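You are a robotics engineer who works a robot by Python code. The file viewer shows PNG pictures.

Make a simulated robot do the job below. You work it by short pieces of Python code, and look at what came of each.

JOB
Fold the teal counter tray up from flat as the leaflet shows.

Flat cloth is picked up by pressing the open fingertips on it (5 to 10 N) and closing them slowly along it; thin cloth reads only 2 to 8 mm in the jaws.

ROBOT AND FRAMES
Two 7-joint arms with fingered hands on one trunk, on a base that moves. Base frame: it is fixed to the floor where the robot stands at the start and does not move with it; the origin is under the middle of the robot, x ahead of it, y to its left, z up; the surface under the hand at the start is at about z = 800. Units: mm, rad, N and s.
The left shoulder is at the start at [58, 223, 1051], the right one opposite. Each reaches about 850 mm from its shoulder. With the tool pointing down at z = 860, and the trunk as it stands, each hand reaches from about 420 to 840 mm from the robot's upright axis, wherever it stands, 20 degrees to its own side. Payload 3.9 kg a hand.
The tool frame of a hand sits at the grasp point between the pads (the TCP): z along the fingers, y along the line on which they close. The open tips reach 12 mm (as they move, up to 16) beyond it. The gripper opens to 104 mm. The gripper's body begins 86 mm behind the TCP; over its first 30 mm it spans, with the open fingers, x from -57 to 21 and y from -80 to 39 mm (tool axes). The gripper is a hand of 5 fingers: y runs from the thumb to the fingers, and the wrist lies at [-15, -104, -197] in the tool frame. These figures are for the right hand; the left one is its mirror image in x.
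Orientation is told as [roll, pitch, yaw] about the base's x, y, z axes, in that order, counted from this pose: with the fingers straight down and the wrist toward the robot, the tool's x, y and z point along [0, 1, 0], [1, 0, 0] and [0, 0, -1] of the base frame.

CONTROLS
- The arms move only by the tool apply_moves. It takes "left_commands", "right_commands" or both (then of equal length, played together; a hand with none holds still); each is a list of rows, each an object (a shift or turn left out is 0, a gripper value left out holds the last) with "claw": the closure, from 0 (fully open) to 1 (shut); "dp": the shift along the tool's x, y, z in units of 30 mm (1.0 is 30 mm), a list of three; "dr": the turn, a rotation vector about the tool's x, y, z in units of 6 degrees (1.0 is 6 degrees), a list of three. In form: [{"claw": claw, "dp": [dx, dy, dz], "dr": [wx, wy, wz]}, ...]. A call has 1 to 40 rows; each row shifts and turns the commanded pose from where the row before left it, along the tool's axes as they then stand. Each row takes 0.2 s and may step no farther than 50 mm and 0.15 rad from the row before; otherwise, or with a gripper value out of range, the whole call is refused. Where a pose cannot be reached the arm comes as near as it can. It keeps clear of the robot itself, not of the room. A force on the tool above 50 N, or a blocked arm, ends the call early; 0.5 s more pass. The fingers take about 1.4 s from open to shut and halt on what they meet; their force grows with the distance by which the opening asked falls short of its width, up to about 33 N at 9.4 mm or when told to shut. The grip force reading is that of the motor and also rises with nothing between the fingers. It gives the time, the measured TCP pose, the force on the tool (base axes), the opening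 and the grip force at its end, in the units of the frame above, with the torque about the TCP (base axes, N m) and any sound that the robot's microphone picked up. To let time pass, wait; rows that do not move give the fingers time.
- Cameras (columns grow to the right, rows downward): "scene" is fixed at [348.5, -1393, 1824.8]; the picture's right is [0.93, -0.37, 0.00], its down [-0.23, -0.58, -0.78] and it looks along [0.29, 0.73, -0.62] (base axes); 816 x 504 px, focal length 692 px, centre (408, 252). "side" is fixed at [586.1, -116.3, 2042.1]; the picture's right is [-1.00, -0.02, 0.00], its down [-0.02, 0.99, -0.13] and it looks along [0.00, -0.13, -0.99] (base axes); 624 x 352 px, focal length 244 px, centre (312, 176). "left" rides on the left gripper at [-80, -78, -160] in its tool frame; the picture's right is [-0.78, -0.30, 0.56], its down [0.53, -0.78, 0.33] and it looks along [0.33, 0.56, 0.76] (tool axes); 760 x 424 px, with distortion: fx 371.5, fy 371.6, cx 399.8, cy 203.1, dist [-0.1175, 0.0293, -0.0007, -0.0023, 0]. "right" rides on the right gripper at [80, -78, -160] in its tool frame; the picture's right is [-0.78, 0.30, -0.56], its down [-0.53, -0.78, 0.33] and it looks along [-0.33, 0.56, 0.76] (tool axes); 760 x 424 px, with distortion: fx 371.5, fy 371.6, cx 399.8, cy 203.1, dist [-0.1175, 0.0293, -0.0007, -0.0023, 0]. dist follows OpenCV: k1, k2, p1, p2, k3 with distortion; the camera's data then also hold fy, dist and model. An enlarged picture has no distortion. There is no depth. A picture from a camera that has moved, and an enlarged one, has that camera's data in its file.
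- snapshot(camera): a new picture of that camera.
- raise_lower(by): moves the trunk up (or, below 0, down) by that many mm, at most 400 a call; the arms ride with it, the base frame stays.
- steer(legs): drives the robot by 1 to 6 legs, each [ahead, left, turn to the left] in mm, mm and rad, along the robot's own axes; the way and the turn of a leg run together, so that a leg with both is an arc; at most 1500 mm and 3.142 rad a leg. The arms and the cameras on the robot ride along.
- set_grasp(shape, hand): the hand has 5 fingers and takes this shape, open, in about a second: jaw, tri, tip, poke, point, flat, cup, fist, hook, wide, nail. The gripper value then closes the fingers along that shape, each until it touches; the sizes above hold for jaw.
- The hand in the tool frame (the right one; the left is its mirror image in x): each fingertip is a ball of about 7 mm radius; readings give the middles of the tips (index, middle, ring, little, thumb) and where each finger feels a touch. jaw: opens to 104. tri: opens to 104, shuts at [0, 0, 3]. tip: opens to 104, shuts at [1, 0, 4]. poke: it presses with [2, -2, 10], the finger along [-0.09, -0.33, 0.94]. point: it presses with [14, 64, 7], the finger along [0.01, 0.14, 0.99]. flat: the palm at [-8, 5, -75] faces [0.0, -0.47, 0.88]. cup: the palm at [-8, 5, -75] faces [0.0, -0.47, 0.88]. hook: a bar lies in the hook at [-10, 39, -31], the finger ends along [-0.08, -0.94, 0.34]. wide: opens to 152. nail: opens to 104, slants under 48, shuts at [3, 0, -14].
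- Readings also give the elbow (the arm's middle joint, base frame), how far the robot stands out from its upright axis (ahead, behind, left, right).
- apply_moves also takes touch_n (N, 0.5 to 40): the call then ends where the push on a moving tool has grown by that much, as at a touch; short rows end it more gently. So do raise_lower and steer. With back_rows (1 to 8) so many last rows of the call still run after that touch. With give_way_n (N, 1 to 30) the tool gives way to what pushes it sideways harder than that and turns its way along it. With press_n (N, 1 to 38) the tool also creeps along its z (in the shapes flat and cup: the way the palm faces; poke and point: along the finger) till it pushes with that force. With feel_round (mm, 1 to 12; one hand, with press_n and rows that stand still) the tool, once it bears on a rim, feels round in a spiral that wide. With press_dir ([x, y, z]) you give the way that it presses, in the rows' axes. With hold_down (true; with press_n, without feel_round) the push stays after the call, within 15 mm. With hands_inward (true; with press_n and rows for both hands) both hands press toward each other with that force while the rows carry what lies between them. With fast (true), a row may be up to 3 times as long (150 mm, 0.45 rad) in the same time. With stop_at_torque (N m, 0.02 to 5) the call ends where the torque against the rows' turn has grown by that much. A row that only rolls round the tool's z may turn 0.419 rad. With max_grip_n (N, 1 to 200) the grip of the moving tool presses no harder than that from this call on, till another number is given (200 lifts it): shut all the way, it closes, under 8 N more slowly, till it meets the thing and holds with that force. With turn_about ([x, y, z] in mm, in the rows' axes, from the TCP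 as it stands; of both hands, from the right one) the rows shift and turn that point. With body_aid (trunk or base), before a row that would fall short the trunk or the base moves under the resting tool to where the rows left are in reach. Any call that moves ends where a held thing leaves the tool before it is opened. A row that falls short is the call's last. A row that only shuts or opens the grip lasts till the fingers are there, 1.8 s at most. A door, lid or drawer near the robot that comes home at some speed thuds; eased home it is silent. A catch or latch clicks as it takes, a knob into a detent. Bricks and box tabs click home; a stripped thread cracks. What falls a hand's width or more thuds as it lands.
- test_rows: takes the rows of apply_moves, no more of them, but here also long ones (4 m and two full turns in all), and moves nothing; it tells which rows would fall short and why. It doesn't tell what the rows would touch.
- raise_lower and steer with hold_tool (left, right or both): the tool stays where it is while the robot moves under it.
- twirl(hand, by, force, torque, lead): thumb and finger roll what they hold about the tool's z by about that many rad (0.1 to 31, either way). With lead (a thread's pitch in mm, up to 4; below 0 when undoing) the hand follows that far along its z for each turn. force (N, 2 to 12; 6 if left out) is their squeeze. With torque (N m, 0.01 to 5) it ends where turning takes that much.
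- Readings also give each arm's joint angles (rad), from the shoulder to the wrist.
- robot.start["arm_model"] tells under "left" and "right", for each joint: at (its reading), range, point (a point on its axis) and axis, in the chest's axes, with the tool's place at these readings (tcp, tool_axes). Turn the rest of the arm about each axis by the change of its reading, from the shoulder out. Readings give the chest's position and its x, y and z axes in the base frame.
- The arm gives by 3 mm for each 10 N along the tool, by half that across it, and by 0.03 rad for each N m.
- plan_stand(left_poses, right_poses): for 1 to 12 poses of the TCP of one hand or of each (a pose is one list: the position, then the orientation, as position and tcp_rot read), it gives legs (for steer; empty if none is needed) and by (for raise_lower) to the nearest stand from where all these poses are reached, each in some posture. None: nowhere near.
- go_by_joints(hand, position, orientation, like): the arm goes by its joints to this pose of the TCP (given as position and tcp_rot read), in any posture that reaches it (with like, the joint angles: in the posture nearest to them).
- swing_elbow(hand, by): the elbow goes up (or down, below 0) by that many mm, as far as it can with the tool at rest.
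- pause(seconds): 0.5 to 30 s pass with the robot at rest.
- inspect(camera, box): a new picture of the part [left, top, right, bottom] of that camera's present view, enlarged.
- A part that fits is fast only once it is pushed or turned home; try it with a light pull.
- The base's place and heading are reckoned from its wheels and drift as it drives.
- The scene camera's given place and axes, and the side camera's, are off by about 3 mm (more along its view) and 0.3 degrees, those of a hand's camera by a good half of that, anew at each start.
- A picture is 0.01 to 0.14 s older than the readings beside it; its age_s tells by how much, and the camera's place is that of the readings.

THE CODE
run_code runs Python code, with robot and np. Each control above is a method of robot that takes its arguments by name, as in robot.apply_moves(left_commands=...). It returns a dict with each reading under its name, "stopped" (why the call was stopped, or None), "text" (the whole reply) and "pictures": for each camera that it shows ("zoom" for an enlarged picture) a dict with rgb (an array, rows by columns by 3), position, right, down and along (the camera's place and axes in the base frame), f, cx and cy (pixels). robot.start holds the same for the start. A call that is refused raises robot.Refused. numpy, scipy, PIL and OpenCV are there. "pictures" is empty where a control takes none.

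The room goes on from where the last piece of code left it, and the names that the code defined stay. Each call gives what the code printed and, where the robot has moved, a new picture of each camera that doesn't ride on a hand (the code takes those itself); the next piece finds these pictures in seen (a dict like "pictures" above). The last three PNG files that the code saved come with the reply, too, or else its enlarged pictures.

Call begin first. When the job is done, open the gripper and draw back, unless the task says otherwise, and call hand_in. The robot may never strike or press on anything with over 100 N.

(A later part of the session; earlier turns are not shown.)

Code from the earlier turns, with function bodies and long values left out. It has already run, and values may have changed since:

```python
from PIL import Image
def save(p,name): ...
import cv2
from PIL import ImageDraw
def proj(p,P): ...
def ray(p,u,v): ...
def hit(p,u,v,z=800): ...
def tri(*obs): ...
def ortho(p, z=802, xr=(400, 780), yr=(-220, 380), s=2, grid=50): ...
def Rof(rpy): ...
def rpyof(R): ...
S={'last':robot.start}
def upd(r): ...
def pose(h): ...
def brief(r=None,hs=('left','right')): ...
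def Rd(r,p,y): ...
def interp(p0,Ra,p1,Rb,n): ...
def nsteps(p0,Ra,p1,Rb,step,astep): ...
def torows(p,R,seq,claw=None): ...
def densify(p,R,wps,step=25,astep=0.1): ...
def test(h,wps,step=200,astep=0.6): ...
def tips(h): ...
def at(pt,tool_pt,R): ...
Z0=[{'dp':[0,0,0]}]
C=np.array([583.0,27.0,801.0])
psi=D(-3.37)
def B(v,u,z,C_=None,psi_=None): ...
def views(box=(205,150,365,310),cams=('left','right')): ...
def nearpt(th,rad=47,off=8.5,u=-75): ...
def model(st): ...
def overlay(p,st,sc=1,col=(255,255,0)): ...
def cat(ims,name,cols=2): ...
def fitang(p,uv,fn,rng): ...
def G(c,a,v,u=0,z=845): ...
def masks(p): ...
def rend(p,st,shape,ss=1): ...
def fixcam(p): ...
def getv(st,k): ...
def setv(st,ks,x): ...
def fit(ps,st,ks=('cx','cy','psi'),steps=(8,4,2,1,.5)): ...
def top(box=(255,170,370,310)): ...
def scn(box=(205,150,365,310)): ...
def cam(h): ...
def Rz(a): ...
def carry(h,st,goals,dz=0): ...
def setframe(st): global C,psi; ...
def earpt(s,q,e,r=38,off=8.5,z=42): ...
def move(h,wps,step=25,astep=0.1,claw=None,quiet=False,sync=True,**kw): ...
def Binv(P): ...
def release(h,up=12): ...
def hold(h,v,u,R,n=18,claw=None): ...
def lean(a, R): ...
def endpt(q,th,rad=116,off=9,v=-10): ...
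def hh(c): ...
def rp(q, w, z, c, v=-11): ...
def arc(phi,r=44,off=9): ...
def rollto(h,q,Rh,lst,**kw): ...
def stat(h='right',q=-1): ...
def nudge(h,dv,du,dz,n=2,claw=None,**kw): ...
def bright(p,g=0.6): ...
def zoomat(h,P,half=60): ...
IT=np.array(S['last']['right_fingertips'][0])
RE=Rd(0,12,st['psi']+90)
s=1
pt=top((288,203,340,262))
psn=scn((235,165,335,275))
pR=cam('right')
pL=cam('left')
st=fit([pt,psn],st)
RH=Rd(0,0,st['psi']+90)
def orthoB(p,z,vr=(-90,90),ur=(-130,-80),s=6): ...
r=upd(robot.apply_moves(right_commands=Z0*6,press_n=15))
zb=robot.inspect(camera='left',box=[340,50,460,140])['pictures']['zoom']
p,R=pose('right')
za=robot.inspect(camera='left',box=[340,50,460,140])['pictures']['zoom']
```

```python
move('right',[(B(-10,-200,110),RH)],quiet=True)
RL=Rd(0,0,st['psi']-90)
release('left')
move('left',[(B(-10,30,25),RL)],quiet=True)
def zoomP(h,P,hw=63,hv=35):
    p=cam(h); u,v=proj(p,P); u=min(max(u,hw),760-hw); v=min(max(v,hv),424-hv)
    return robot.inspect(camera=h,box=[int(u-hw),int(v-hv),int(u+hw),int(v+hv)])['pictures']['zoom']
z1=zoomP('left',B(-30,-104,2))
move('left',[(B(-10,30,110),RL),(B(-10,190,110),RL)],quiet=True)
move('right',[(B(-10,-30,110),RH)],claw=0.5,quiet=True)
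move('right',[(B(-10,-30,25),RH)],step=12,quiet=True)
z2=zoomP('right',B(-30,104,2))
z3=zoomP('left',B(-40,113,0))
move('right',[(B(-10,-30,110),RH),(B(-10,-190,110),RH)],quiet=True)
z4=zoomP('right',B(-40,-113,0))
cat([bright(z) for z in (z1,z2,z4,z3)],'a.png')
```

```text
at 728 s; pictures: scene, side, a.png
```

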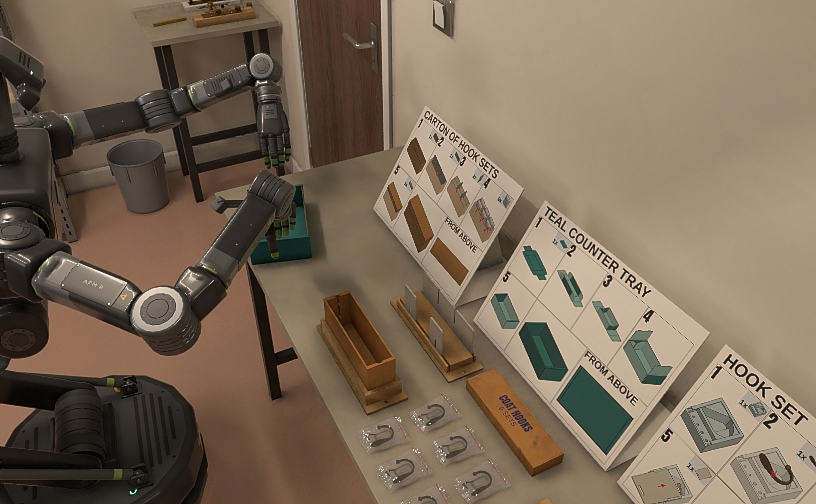

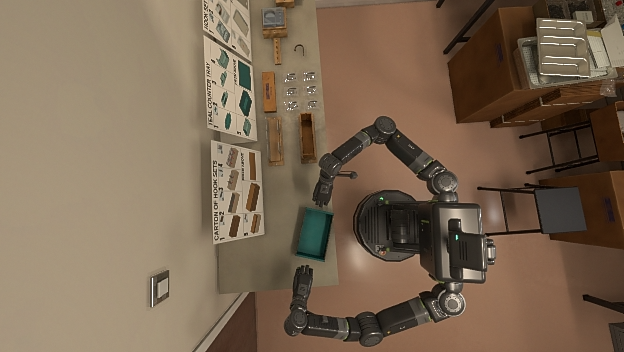

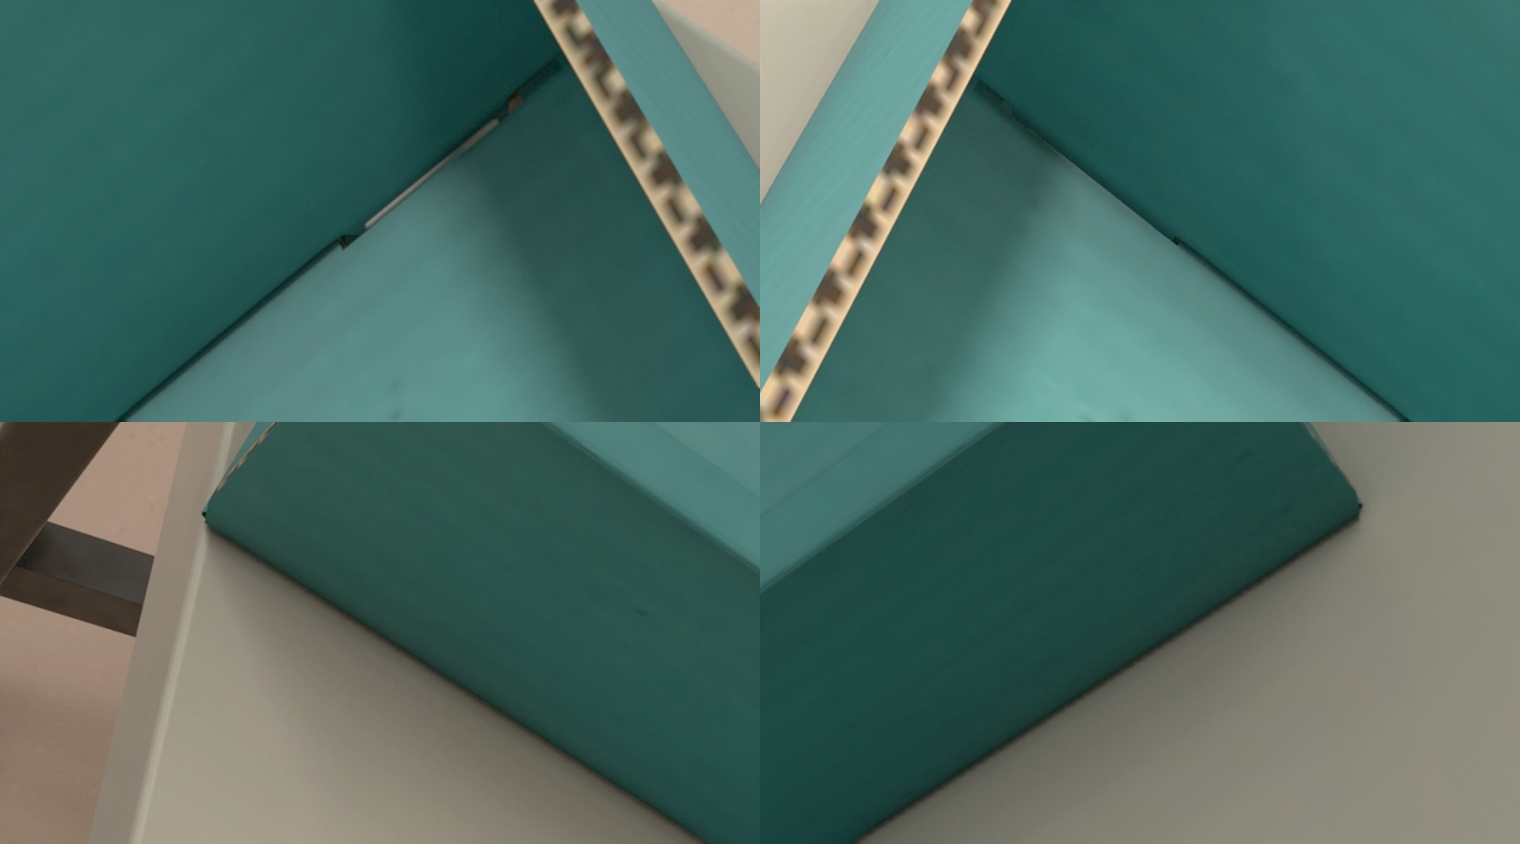

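```python
move('left',[(B(-10,30,110),RL)],claw=0.5,quiet=True)
move('left',[(B(-10,30,30),RL)],step=12,quiet=True)
hold('left',-10,30,RL,n=18)
ps=[top((288,203,340,262)),scn((235,165,335,275))]
st=fit(ps,st); setframe(st); RH=Rd(0,0,st['psi']+90)
move('right',[(B(-11,-109,105),RH)],claw=0.7,quiet=True)
move('right',[(B(-11,-109,26),RH)],step=6,quiet=True,touch_n=5); stat()
nudge('right',0,0,0,claw=1.0,max_grip_n=24); stat()
z1=zoomP('left',B(-30,-104,2))
for i in range(4):
    nudge('right',0,0,-2.5); stat()
    if S['last']['right_ft_force'][2]>9: break
z2=zoomP('left',B(-30,-104,2))
nudge('right',0,0,0,claw=0.9); stat()
nudge('right',0,0,0,claw=0.7); stat()
p,R=pose('right')
move('right',[(p+[0,0,80],R)],step=10,quiet=True); stat()
z3=zoomP('left',B(-30,-104,2))
cat([bright(z) for z in (z1,z2,z3)],'a.png')
```

```text
left p [570.6, 37.7, 814.2] rot [   0.    -0.3 -101.4] F [-0.3, 1.7, 16.4] w 52.1 gf 0.1
  > left_touch: [[-10.2, 35.2, 12.0], [8.5, 32.9, 12.4], -, -, [-4.7, -39.7, 10.6]]
   in tray frame [-9.6 30.4 13.2]
fit {'cx': 574.0, 'cy': 6.0, 'psi': -11.4} 0.0452
mid 24.1 20.9 thumb -21.1 21.7 F [-0.9  0.9 -0.1] gf 0.0 w 31.7 [] None
mid 15.3 21.0 thumb -5.3 22.1 F [ 1.9  4.4 -0.7] gf 24.4 w 3.0 [] None
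mid 15.3 20.7 thumb -3.7 21.7 F [-1.3  3.2  3.5] gf 23.7 w 3.0 [] None
mid 15.3 20.6 thumb -3.7 21.4 F [-0.7  3.7  6.7] gf 24.5 w 3.0 [] None
mid 13.5 20.1 thumb -4.2 21.6 F [-0.3  0.8 11.7] gf 24.0 w 2.8 [] None
mid 16.6 21.0 thumb -9.0 21.7 F [ 0.2  1.1 -0.1] gf 0.0 w 8.9 [] None
mid 26.6 20.2 thumb -18.0 21.0 F [-0.6 -0.2 -0.1] gf 0.1 w 29.0 [] None
mid 24.7 92.4 thumb -19.9 93.2 F [0.4 0.4 1. ] gf 0.1 w 29.0 [] None
at 754 s; pictures: scene, side, a.png
```

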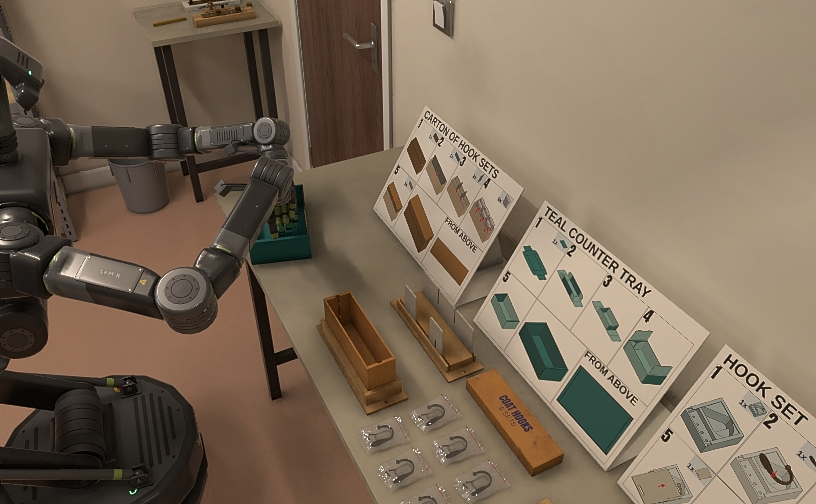

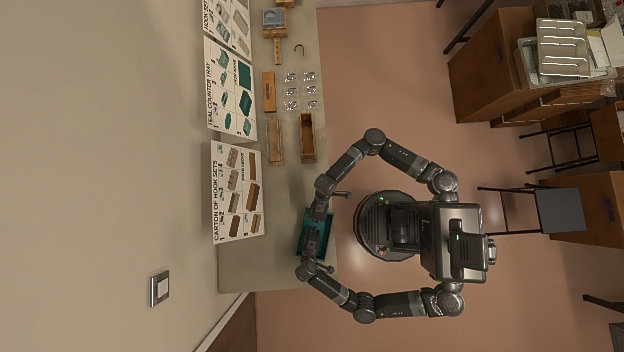

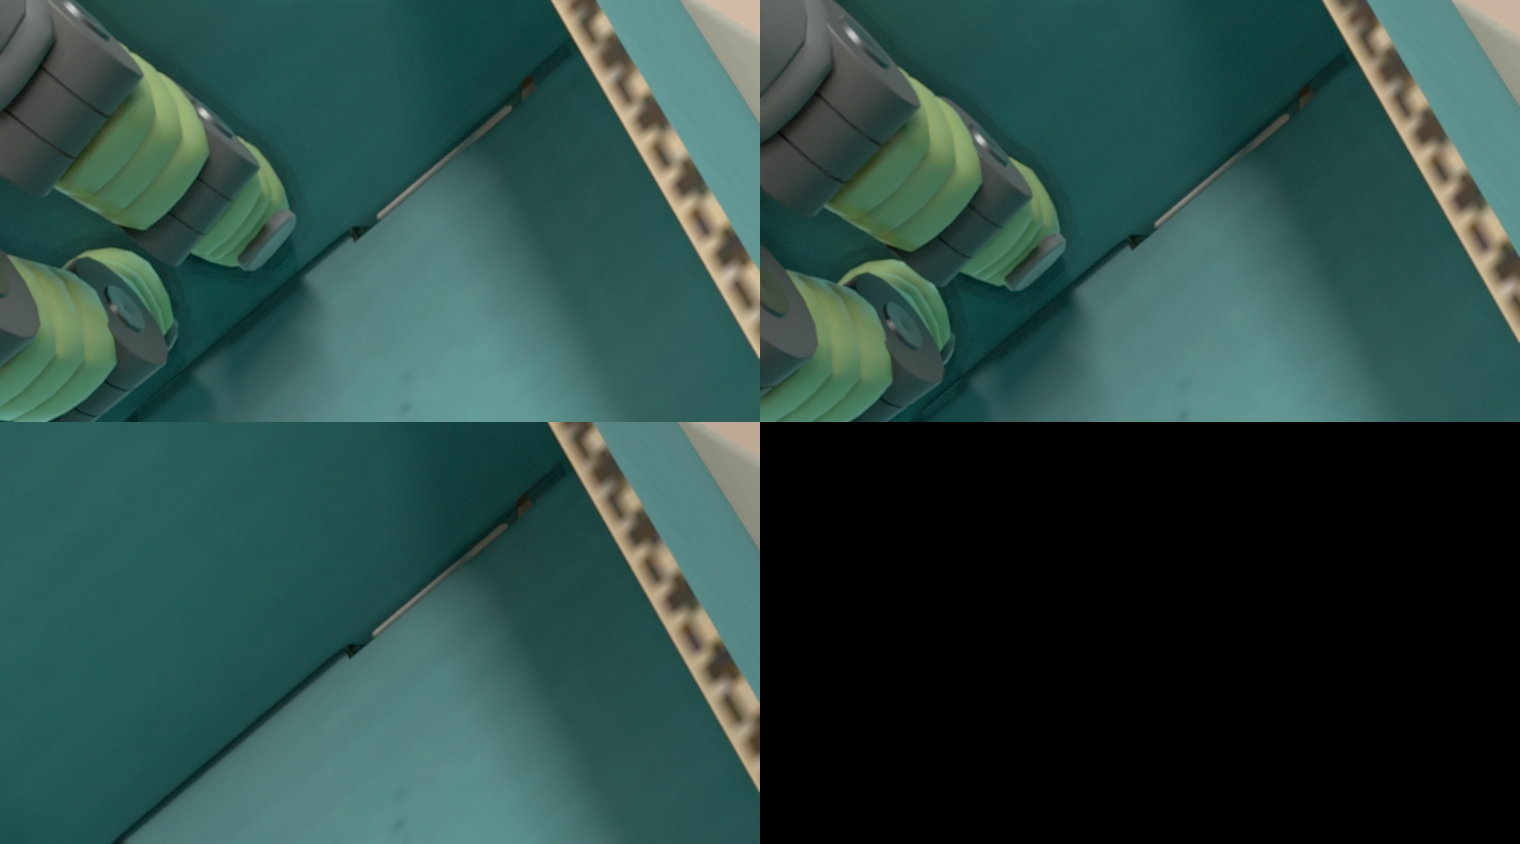

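```python
release('left')
move('left',[(B(-10,30,115),RL),([540,300,1000],Rd(0,0,-60))],quiet=True)
ps=[top((288,203,340,262)),scn((235,165,335,275))]
st=fit(ps,st); setframe(st); RH=Rd(0,0,st['psi']+90)
move('right',[(B(-8,-109,95),RH)],claw=0.7,quiet=True)
move('right',[(B(-8,-109,40),RH)],step=6,quiet=True,touch_n=5)
nudge('right',0,0,0,claw=1.0,max_grip_n=10); stat()
ps=[top((288,203,340,262)),scn((235,165,335,275))]
st=fit(ps,st); setframe(st)
w=carry('right',st,[(585,18,-7),(594,27,-2)],dz=0.5)
move('right',w,step=4,astep=0.03); stat()
nudge('right',0,0,0,claw=0.65); stat()
p,R=pose('right')
move('right',[(p+[0,0,75],R)],step=10,quiet=True); stat()
move('right',[(p+[-10,-90,85],R)],quiet=True)
ps=[top((288,203,340,267)),scn((235,165,335,275))]
st=fit(ps,dict(st,cx=594,cy=27,psi=-2)); setframe(st)
Image.fromarray(ps[0]['rgb']).crop((150,0,474,352)).resize((648,704),Image.BICUBIC).save('a.png')
```

```text
fit {'cx': 572.0, 'cy': 7.0, 'psi': -10.8} 0.0351
mid 10.3 35.6 thumb -9.4 35.1 F [-0.4  0.7  1. ] gf 9.6 w 3.0 [] None
fit {'cx': 586.0, 'cy': 0.0, 'psi': -17.2} 0.0638
right p [577.1, -79.1, 840.5] rot [-0.3 -0.2 94. ] F [-0.3, 0.6, 0.6] w 2.2 gf 10.2
  > right_touch: [[5.9, 3.6, 4.3], [-11.2, 2.5, 4.3], [-26.7, 0.4, -0.7], -, [-1.1, -6.3, 3.1]]
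   err [-1.9 -0.5  0.5] 0.5
mid 44.9 35.9 thumb 22.1 35.9 F [-0.5  0.5  0.6] gf 10.2 w 2.2 [] None
mid 60.4 36.9 thumb 6.4 36.5 F [ 0.  -0.4 -1. ] gf 0.1 w 36.7 [] None
mid 60.9 113.0 thumb 6.3 112.6 F [-0.1  0.5 -0.3] gf 0.1 w 36.7 [] None
fit {'cx': 594.0, 'cy': 26.0, 'psi': -4.0} 0.0984
at 774 s; pictures: scene, side, a.png
```

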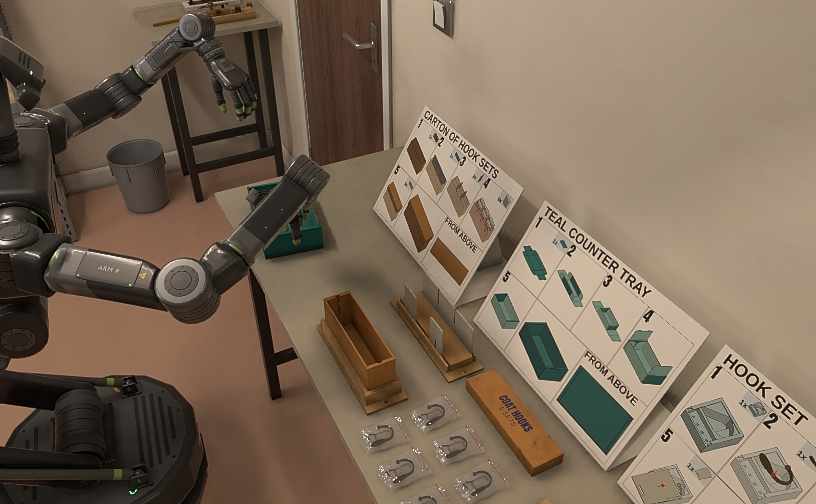

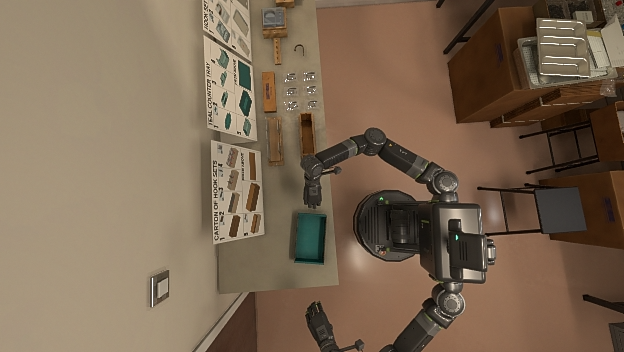

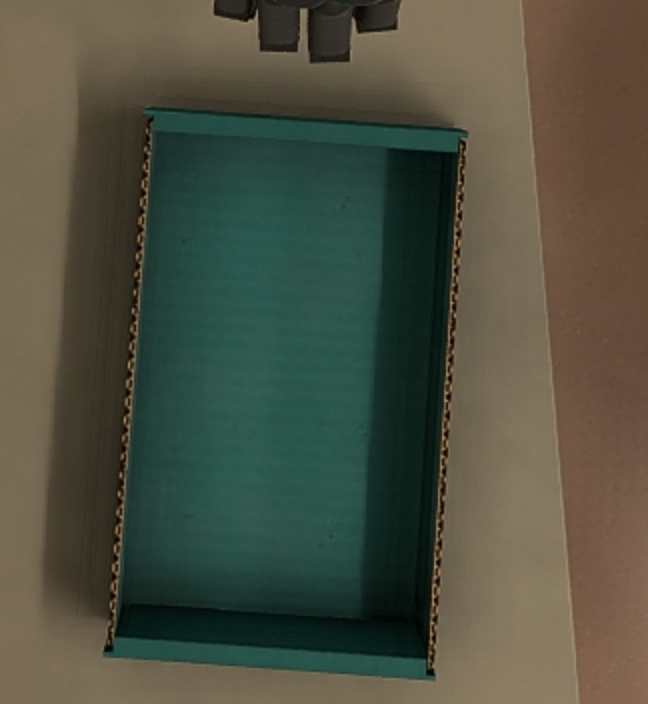

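```python
RL=Rd(0,0,st['psi']-85); RH=Rd(0,0,st['psi']+90)
move('left',[(B(15,190,110),RL)],quiet=True)
move('right',[(B(20,-190,110),RH)],quiet=True)
r=upd(robot.pause(seconds=20)); print([l for l in r['text'].split('\n') if 'heard' in l])
zL=zoomat('left',B(0,-104,15),50); zR=zoomat('right',B(0,104,15),50)
move('left',[(B(0,220,170),RL),([480,300,1040],Rd(0,0,-30))],claw=0,quiet=True)
move('right',[(B(0,-210,190),RH),([450,-330,1060],Rd(0,0,10))],claw=0,quiet=True)
r=upd(robot.pause(seconds=3)); brief(r)
z=scn((235,165,345,275))
cat([bright(zL),bright(zR),Image.fromarray(z['rgb'])],'a.png')
now=robot.snapshot(camera='side')['pictures']['side']['rgb'].astype(int); d=np.abs(now-robot.start['pictures']['side']['rgb']).max(2)
Image.fromarray(np.clip(d*3,0,255).astype(np.uint8)).save('b.png')
```

```text
[]
left p [479.4, 298.1, 1039.7] rot [  0.1  -0.1 -29.8] F [-0.3, 0.5, 0.2] w 97.3 gf 0.1
right p [448.0, -328.9, 1058.1] rot [ 0.  -0.3  9.9] F [0.6, 0.3, 0.4] w 97.7 gf 0.0
at 809 s; pictures: scene, side, a.png, b.png
```

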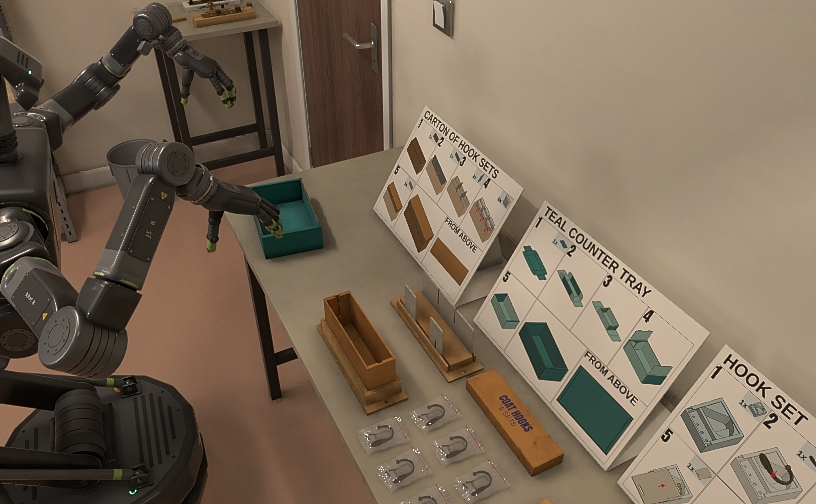

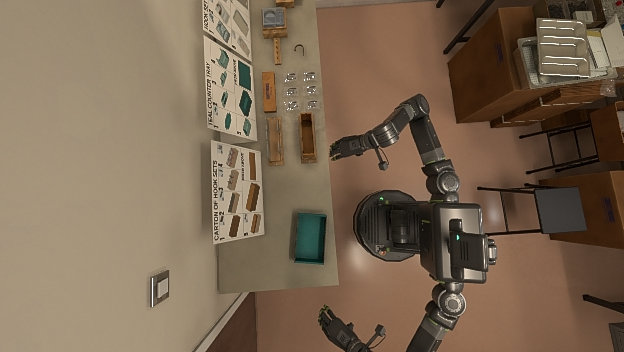

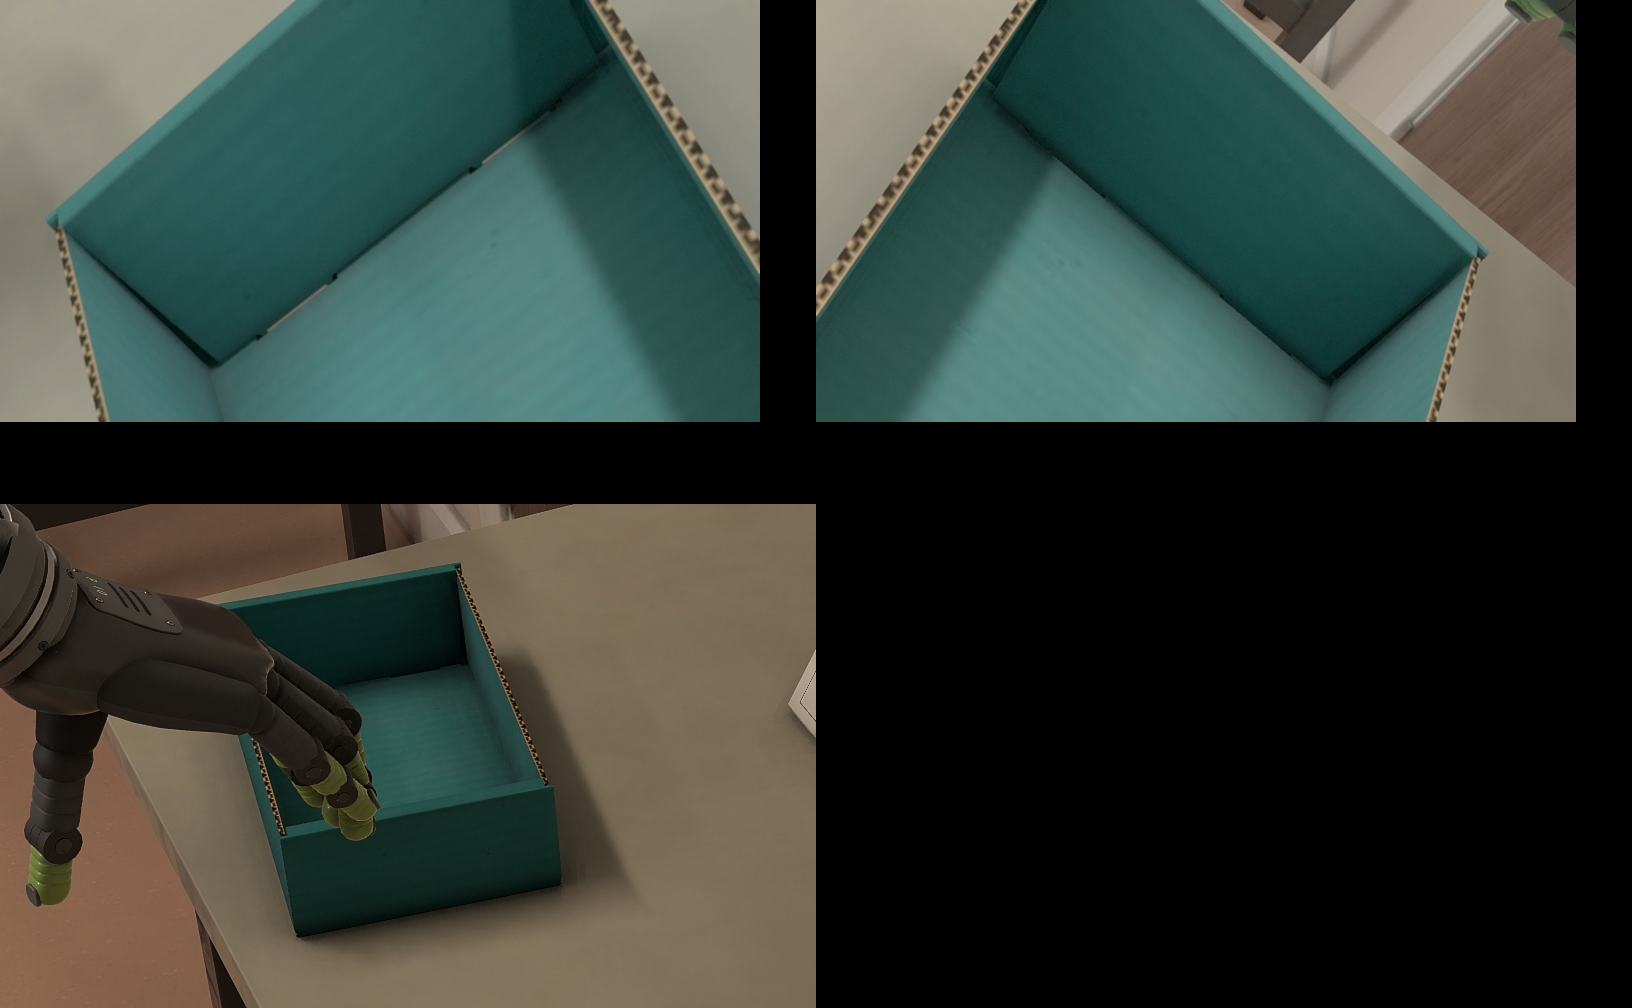

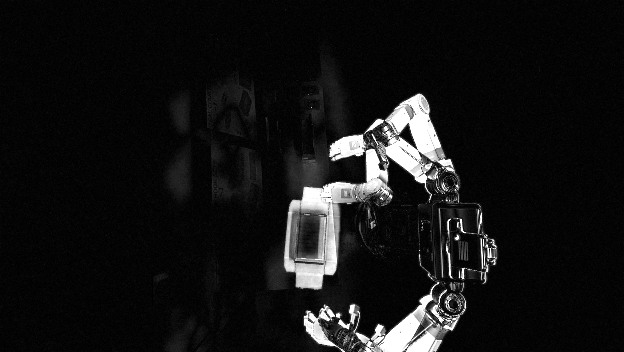

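Request:
hand_in()

```text
Handed in.
```

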